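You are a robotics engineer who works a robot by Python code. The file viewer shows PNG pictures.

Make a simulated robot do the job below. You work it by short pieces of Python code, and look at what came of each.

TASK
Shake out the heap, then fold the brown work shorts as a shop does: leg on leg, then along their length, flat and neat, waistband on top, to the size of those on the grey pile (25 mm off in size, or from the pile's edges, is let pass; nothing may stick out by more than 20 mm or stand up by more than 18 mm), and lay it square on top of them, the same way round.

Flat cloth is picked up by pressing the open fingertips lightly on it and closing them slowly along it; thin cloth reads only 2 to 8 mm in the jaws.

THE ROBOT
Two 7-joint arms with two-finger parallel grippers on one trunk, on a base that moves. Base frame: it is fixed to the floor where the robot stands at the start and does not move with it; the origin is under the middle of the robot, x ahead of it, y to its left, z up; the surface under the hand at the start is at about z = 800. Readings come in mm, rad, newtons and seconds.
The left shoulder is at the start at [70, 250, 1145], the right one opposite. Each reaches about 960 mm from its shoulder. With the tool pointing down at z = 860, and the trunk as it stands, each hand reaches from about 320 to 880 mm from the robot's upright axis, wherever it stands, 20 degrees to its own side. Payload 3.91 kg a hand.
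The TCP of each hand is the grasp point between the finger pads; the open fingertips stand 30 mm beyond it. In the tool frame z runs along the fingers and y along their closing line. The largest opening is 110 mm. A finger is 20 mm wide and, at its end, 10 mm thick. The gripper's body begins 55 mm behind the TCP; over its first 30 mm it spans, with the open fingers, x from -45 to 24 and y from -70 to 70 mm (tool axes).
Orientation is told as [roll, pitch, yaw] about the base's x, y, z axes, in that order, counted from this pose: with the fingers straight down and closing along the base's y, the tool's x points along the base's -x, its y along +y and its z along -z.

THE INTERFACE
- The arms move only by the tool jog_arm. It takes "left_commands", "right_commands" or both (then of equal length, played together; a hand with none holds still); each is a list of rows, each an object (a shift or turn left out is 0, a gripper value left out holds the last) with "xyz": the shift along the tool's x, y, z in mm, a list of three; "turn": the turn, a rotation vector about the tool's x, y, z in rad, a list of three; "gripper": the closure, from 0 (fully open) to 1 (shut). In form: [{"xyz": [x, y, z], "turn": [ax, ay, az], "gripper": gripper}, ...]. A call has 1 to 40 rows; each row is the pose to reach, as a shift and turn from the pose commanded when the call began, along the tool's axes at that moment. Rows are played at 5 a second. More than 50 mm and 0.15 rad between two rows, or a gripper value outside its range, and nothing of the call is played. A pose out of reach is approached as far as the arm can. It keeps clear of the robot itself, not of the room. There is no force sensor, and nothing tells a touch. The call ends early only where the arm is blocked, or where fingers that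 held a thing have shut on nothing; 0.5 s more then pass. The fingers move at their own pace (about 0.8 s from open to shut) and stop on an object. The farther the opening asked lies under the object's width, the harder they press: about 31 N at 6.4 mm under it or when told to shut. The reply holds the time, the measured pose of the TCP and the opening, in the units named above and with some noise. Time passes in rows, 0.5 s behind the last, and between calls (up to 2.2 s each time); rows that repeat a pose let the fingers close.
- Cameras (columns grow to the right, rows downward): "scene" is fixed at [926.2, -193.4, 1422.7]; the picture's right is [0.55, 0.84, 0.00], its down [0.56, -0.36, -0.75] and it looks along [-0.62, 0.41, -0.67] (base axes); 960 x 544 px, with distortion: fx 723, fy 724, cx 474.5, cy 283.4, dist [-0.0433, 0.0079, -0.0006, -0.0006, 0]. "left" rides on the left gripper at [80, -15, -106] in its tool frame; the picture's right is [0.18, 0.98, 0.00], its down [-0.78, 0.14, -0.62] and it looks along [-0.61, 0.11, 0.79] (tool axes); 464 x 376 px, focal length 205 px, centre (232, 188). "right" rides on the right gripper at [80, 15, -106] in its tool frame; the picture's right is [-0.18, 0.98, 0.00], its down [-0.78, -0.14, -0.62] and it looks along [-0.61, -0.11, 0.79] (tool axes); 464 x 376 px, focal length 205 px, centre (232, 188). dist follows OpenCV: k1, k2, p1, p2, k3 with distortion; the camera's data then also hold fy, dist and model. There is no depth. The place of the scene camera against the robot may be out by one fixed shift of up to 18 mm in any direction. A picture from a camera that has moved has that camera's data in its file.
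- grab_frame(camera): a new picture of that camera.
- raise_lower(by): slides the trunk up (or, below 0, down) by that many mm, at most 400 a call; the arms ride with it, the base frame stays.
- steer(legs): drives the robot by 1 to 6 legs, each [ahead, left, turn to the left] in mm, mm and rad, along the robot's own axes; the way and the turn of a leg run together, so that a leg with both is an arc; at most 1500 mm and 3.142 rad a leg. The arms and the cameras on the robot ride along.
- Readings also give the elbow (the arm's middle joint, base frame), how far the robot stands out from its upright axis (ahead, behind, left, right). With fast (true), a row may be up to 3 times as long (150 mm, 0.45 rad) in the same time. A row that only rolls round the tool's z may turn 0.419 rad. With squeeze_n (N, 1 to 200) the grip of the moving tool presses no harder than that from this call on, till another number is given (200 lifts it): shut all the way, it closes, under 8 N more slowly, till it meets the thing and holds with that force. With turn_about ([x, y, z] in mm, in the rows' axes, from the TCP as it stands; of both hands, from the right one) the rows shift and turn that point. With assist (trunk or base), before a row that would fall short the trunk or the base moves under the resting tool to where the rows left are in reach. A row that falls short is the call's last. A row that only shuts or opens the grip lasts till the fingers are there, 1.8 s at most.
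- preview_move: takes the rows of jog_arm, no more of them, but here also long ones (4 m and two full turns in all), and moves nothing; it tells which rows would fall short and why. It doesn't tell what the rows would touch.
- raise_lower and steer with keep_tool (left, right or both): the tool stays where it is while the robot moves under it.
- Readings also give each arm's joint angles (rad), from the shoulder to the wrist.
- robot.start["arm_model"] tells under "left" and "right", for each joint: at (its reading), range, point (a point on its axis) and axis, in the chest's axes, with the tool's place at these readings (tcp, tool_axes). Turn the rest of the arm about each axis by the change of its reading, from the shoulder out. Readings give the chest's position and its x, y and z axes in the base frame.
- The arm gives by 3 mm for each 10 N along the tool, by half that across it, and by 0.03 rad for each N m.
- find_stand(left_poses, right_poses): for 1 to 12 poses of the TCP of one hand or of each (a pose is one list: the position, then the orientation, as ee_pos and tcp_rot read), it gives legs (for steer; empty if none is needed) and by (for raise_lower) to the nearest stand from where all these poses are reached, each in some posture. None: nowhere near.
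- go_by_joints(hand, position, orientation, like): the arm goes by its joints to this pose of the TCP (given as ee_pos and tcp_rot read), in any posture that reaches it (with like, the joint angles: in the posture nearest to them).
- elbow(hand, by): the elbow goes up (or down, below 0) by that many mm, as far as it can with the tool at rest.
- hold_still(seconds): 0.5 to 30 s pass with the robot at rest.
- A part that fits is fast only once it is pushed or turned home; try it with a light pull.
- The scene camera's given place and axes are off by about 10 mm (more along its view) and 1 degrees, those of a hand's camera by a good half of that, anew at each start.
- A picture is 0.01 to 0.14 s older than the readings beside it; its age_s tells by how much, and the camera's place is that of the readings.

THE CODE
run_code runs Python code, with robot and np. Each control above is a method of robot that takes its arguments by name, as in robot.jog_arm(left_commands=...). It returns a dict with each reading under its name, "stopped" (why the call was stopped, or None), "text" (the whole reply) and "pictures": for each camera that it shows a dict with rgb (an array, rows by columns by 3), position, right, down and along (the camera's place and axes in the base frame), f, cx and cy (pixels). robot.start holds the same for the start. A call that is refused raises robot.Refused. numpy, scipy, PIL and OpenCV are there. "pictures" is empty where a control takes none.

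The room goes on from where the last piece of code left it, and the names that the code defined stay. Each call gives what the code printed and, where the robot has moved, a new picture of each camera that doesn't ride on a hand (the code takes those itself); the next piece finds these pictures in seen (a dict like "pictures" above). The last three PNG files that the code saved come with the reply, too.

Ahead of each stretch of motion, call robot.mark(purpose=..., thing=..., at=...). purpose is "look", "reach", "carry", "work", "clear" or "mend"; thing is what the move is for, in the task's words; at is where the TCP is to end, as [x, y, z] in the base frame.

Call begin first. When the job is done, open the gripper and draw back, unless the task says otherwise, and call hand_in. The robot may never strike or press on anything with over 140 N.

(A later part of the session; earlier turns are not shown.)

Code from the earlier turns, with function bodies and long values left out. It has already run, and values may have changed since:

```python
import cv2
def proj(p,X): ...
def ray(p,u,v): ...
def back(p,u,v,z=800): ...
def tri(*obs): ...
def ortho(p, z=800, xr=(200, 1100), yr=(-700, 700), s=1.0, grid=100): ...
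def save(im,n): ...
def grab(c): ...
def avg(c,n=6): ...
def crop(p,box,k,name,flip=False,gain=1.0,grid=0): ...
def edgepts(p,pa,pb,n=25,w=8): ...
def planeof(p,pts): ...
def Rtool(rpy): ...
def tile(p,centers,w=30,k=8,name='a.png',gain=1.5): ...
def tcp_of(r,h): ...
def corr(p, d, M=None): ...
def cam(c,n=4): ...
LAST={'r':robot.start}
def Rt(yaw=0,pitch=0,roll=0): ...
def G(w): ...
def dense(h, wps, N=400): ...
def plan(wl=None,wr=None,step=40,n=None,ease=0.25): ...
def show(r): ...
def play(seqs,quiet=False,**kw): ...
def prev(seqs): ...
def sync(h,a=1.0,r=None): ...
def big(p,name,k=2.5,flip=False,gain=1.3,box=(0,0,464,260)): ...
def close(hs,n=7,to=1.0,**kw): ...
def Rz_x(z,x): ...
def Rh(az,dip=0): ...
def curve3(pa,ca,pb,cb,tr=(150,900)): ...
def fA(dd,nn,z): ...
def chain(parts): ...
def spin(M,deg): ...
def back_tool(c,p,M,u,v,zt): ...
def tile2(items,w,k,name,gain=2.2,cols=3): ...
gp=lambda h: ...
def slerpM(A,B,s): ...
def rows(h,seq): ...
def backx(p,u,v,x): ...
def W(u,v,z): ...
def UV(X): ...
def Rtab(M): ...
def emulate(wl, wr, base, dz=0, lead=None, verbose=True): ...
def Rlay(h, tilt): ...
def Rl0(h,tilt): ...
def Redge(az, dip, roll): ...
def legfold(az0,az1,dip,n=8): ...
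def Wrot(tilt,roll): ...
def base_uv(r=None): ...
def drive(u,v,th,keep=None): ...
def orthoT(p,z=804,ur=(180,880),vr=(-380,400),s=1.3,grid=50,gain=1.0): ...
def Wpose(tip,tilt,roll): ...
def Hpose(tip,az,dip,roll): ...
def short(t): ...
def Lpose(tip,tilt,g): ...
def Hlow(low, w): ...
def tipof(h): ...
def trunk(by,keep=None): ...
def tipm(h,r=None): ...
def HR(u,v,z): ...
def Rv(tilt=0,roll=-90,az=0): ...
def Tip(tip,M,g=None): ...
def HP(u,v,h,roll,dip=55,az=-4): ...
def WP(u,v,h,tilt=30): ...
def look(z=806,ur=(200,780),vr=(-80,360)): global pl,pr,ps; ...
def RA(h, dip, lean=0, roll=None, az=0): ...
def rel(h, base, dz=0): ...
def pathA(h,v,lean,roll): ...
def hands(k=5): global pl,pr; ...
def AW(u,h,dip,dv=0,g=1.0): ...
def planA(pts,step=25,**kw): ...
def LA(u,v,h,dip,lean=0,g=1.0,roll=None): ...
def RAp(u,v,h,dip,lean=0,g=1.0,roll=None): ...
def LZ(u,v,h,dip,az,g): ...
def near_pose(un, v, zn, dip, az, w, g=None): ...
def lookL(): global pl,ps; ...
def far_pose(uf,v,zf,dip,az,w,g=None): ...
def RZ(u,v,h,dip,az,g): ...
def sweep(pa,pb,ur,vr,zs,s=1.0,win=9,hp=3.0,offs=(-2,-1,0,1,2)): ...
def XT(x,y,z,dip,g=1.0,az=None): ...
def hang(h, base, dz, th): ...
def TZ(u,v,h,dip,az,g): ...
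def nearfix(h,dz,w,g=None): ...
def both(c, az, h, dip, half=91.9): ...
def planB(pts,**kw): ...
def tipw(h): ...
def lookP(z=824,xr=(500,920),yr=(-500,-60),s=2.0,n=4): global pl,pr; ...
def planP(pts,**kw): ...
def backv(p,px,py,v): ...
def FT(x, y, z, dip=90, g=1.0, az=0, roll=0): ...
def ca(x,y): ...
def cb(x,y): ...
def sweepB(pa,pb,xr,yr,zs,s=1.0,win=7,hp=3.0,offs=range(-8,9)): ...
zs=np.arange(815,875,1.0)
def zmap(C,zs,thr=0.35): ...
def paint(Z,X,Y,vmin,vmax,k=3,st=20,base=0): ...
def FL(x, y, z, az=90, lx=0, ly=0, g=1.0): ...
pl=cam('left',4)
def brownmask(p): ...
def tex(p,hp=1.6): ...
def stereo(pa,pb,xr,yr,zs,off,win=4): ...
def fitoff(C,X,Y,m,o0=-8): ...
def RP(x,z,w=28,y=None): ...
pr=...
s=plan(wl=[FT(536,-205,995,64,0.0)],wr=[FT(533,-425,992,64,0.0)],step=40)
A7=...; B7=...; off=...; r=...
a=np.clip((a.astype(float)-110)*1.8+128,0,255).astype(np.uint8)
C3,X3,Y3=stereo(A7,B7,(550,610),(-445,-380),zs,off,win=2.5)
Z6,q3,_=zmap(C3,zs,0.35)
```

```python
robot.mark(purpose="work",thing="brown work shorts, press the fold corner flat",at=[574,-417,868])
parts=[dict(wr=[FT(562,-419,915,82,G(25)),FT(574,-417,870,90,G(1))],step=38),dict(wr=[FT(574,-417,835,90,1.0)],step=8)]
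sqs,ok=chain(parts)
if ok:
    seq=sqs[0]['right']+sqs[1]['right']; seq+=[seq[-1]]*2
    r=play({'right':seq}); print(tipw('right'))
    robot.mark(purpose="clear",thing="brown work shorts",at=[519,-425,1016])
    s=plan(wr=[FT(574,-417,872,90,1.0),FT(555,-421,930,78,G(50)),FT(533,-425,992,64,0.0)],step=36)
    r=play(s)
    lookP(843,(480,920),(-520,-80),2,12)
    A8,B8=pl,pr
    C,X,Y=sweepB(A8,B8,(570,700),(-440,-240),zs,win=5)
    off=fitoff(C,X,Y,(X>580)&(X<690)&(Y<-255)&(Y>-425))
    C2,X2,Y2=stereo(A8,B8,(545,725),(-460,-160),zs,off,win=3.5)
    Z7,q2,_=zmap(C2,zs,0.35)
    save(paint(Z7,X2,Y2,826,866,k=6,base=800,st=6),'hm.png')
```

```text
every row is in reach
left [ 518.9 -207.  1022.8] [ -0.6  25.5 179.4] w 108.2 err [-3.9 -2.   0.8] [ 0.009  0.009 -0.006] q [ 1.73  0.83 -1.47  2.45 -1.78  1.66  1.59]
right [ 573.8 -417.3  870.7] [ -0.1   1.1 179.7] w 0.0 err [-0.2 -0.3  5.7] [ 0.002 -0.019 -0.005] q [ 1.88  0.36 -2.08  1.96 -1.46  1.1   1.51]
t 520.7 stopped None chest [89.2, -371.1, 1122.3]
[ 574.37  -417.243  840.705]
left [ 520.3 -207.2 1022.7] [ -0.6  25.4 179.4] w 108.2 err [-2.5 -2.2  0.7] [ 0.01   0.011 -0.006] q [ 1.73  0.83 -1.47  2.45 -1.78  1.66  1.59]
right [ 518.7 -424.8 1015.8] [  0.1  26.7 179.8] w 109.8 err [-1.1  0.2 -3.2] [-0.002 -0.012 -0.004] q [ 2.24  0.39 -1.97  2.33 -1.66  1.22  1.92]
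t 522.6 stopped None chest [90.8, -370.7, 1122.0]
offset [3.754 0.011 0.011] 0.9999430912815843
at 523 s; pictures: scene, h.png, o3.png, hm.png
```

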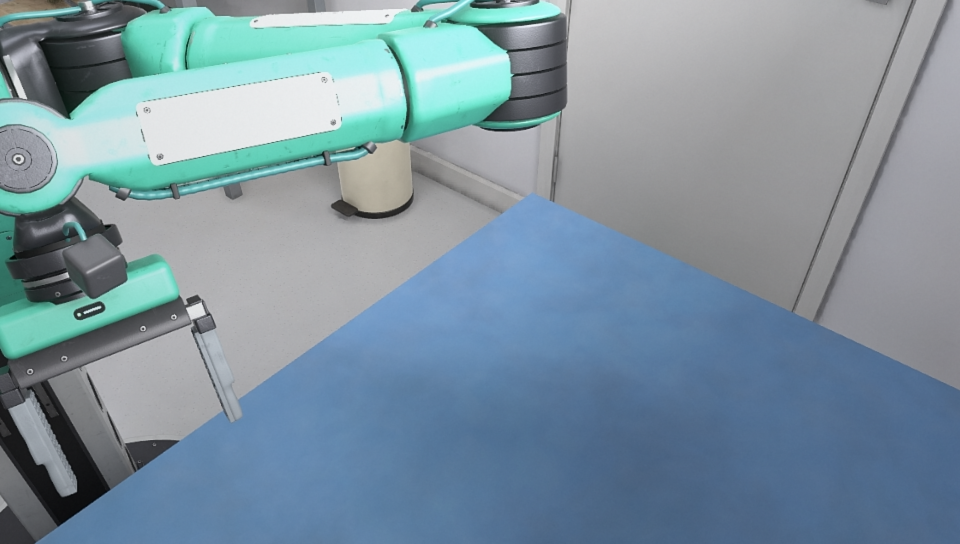

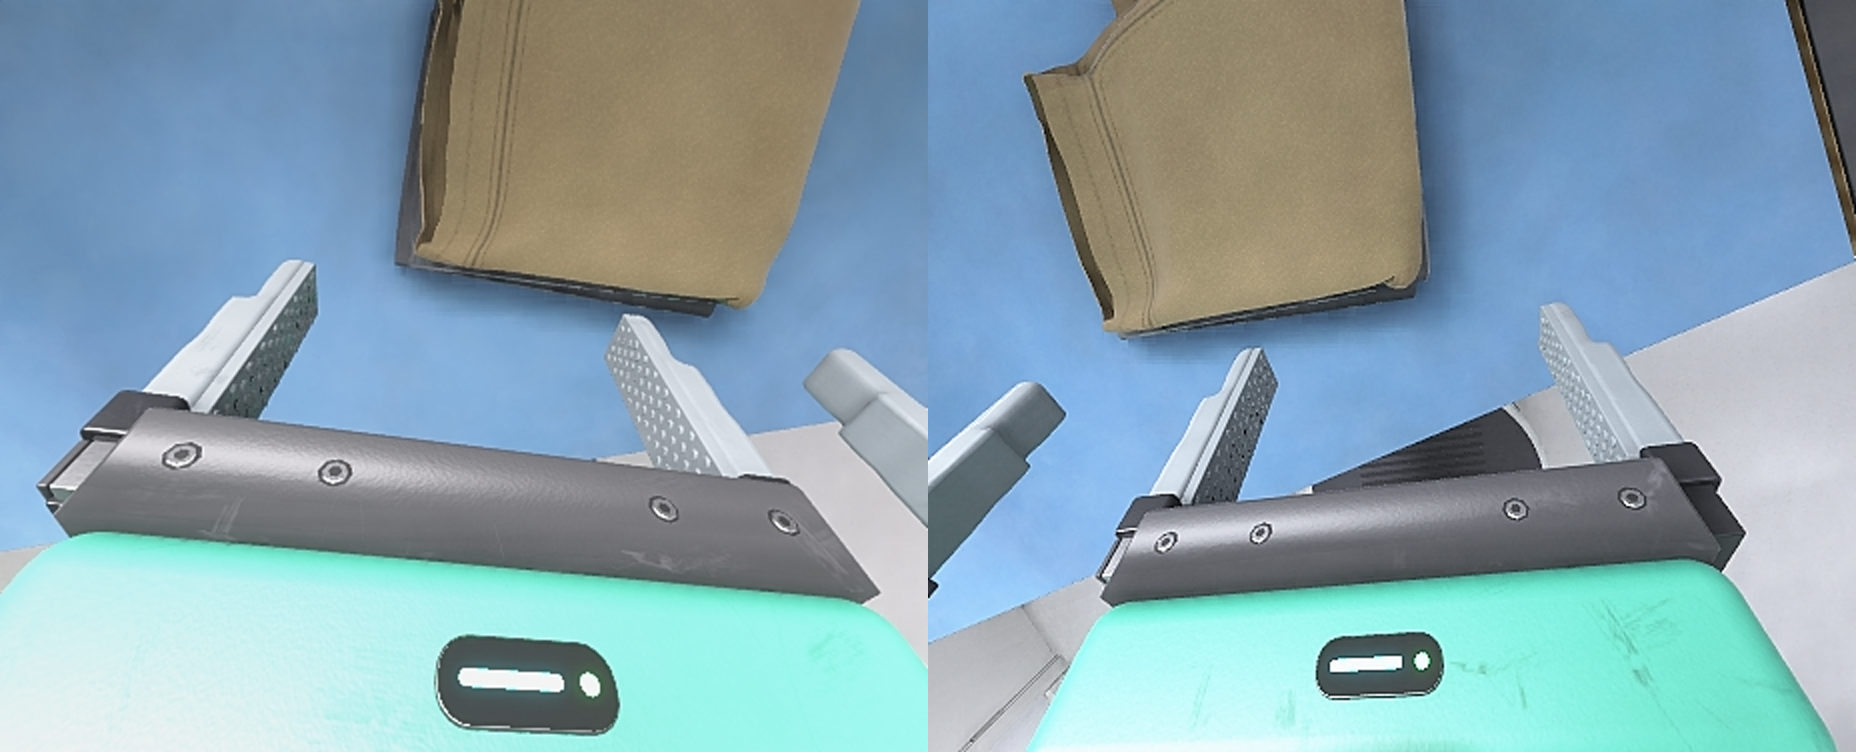

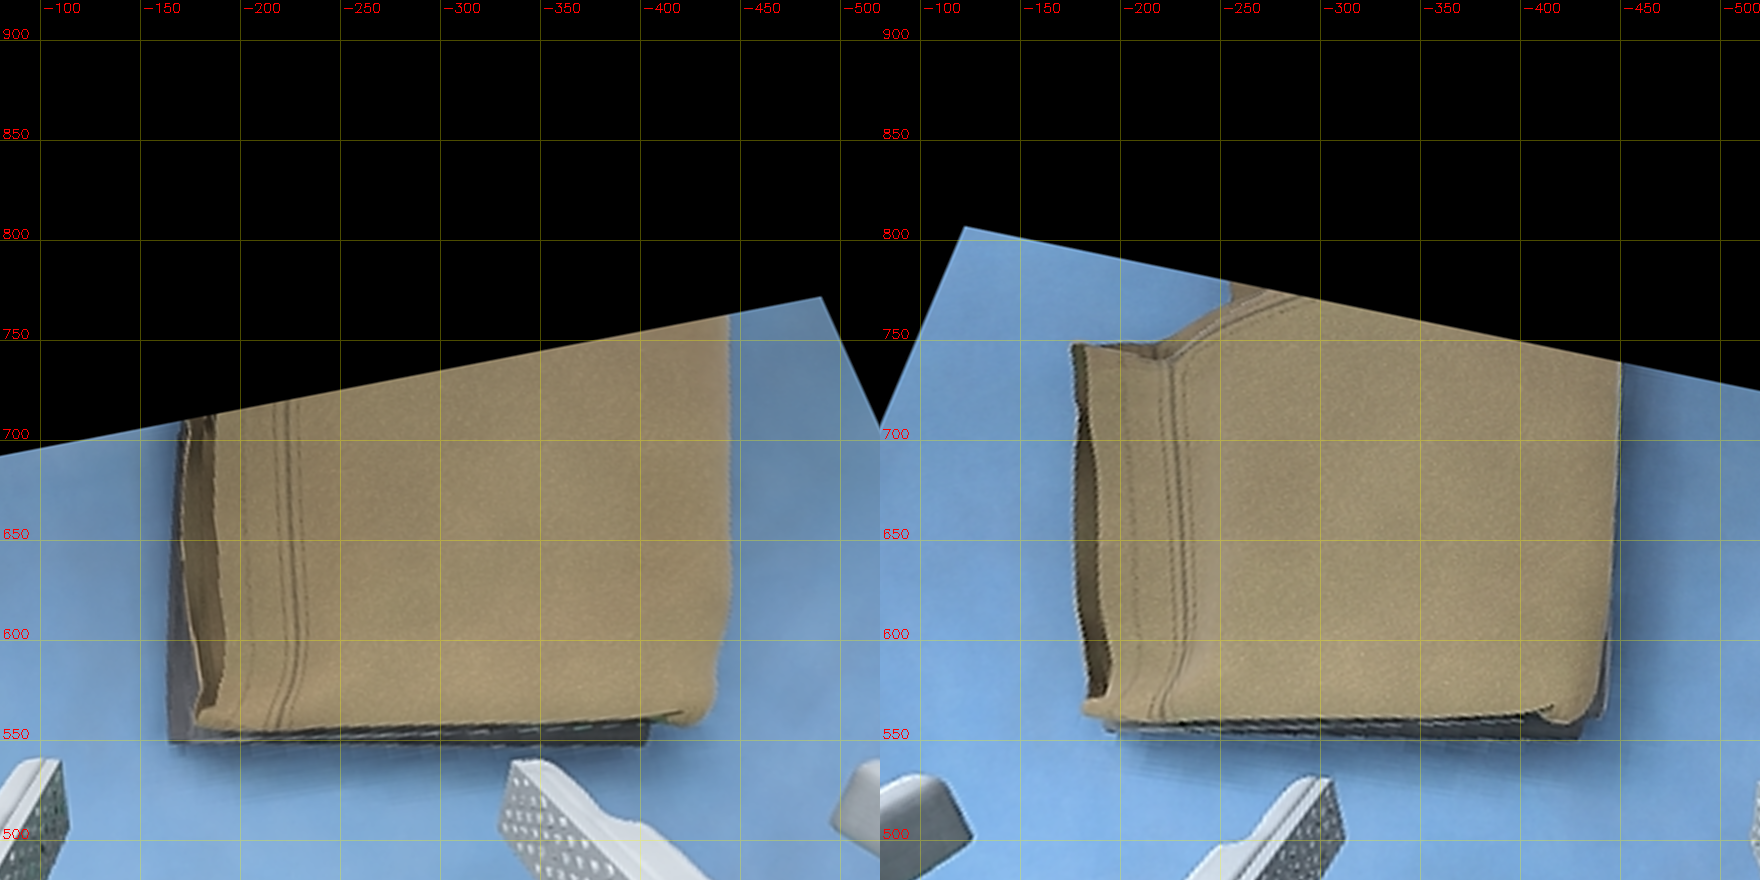

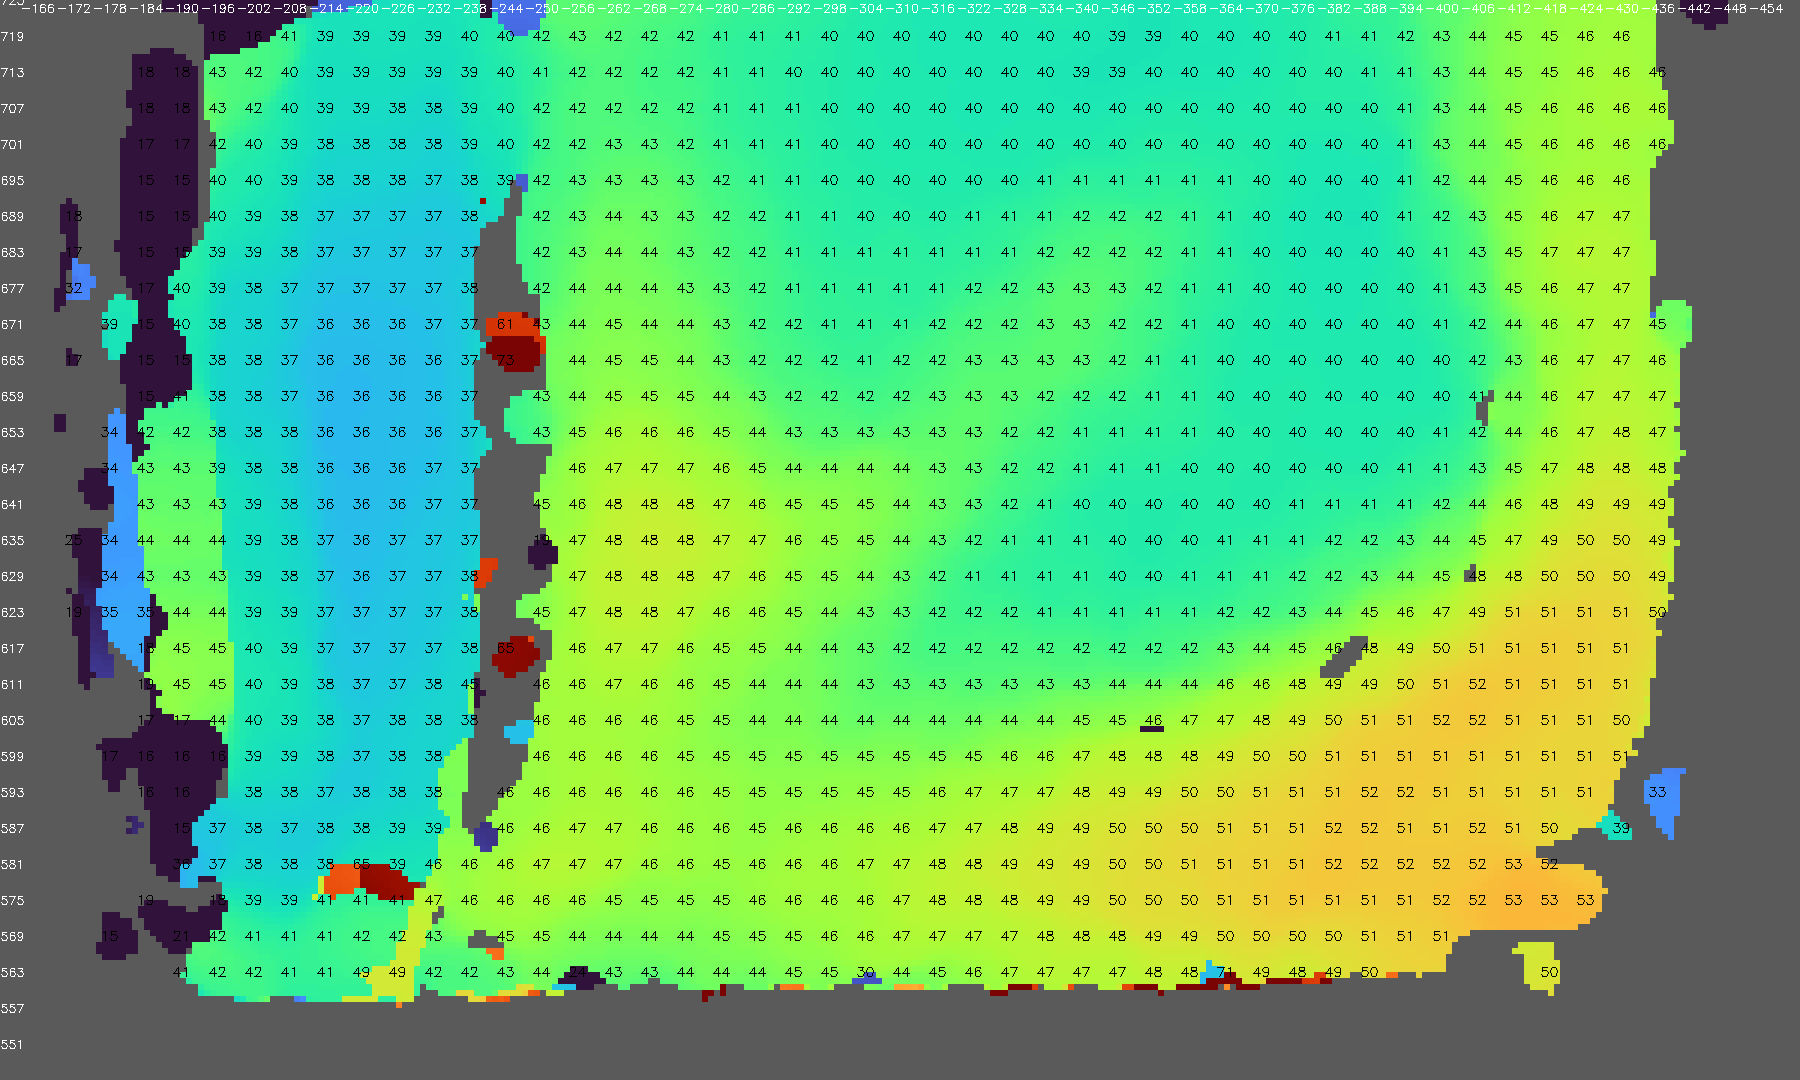

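```python
r=robot.hold_still(seconds=4); LAST['r']=r
A9=cam('left',12); B9=cam('right',12)
C2,X2,Y2=stereo(A9,B9,(545,725),(-460,-160),zs,off,win=3.5)
Z8,q8,_=zmap(C2,zs,0.55)
m=(X2>566)&(X2<720)&(Y2<-255)&(Y2>-430)
d=(Z8-Z7)[m]
print('change',np.nanmedian(d).round(2),np.nanpercentile(np.abs(d),98).round(2),'top: median',np.nanmedian(Z8[m]).round(1),'p5',np.nanpercentile(Z8[m],5).round(1),'max',np.nanmax(Z8[m]).round(1))
print(r['left_grip_width'],r['right_grip_width'],tipw('left').round(),tipw('right').round())
save(np.hstack([cv2.resize(p['rgb'][:200],None,fx=2,fy=2,interpolation=cv2.INTER_CUBIC) for p in (A9,B9)]),'h.png')
```

```text
change 0.16 0.51 top: median 843.4 p5 840.0 max 853.4
108.2 109.8 [ 533. -207.  996.] [ 531. -426.  989.]
at 527 s; pictures: scene, h.png
```

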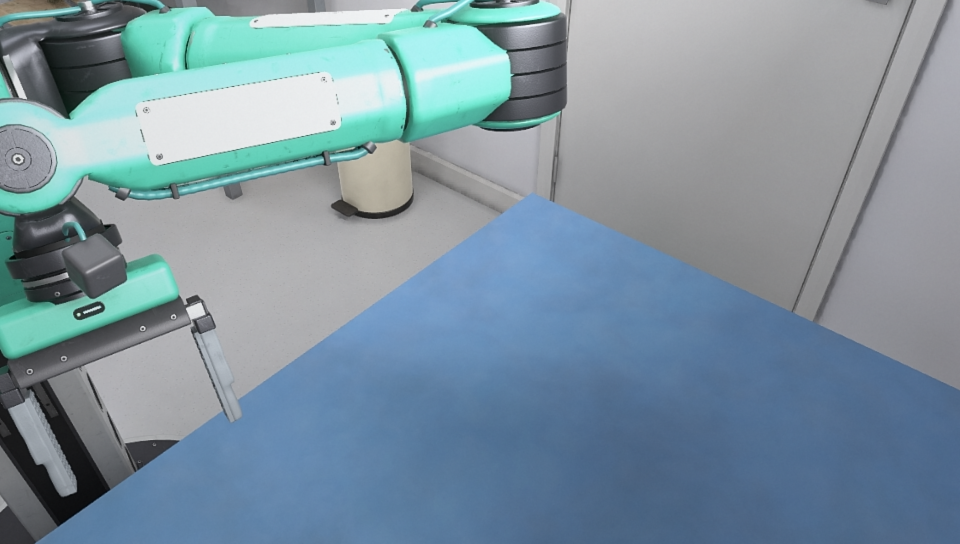

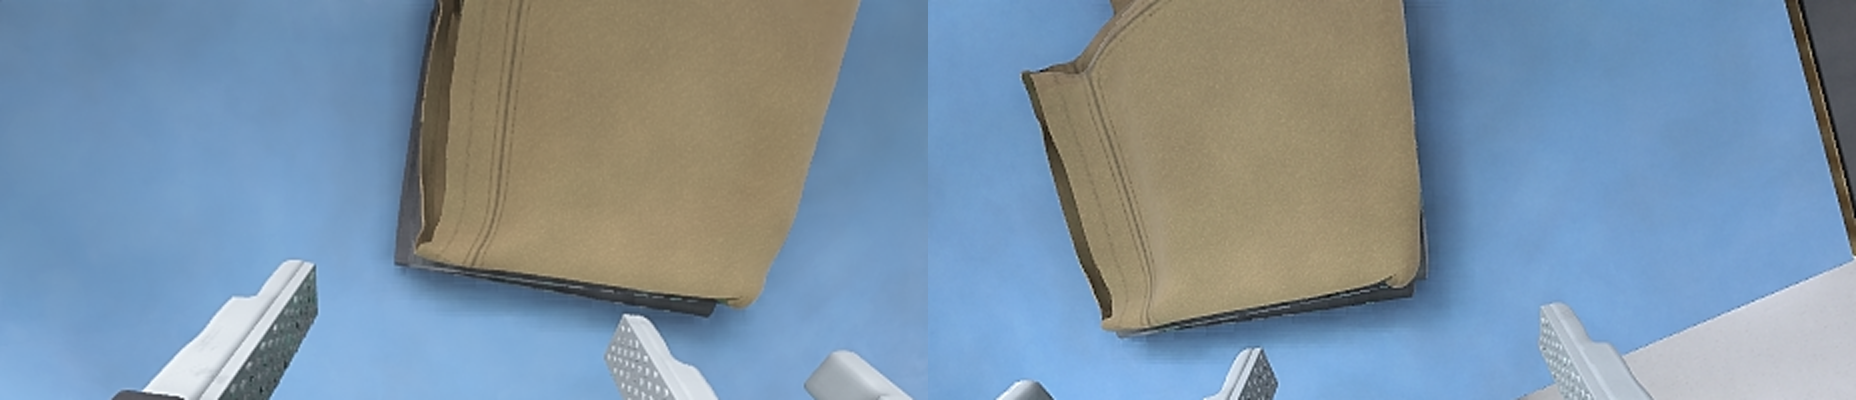

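Request:
hand_in()

```text
Handed in.
```

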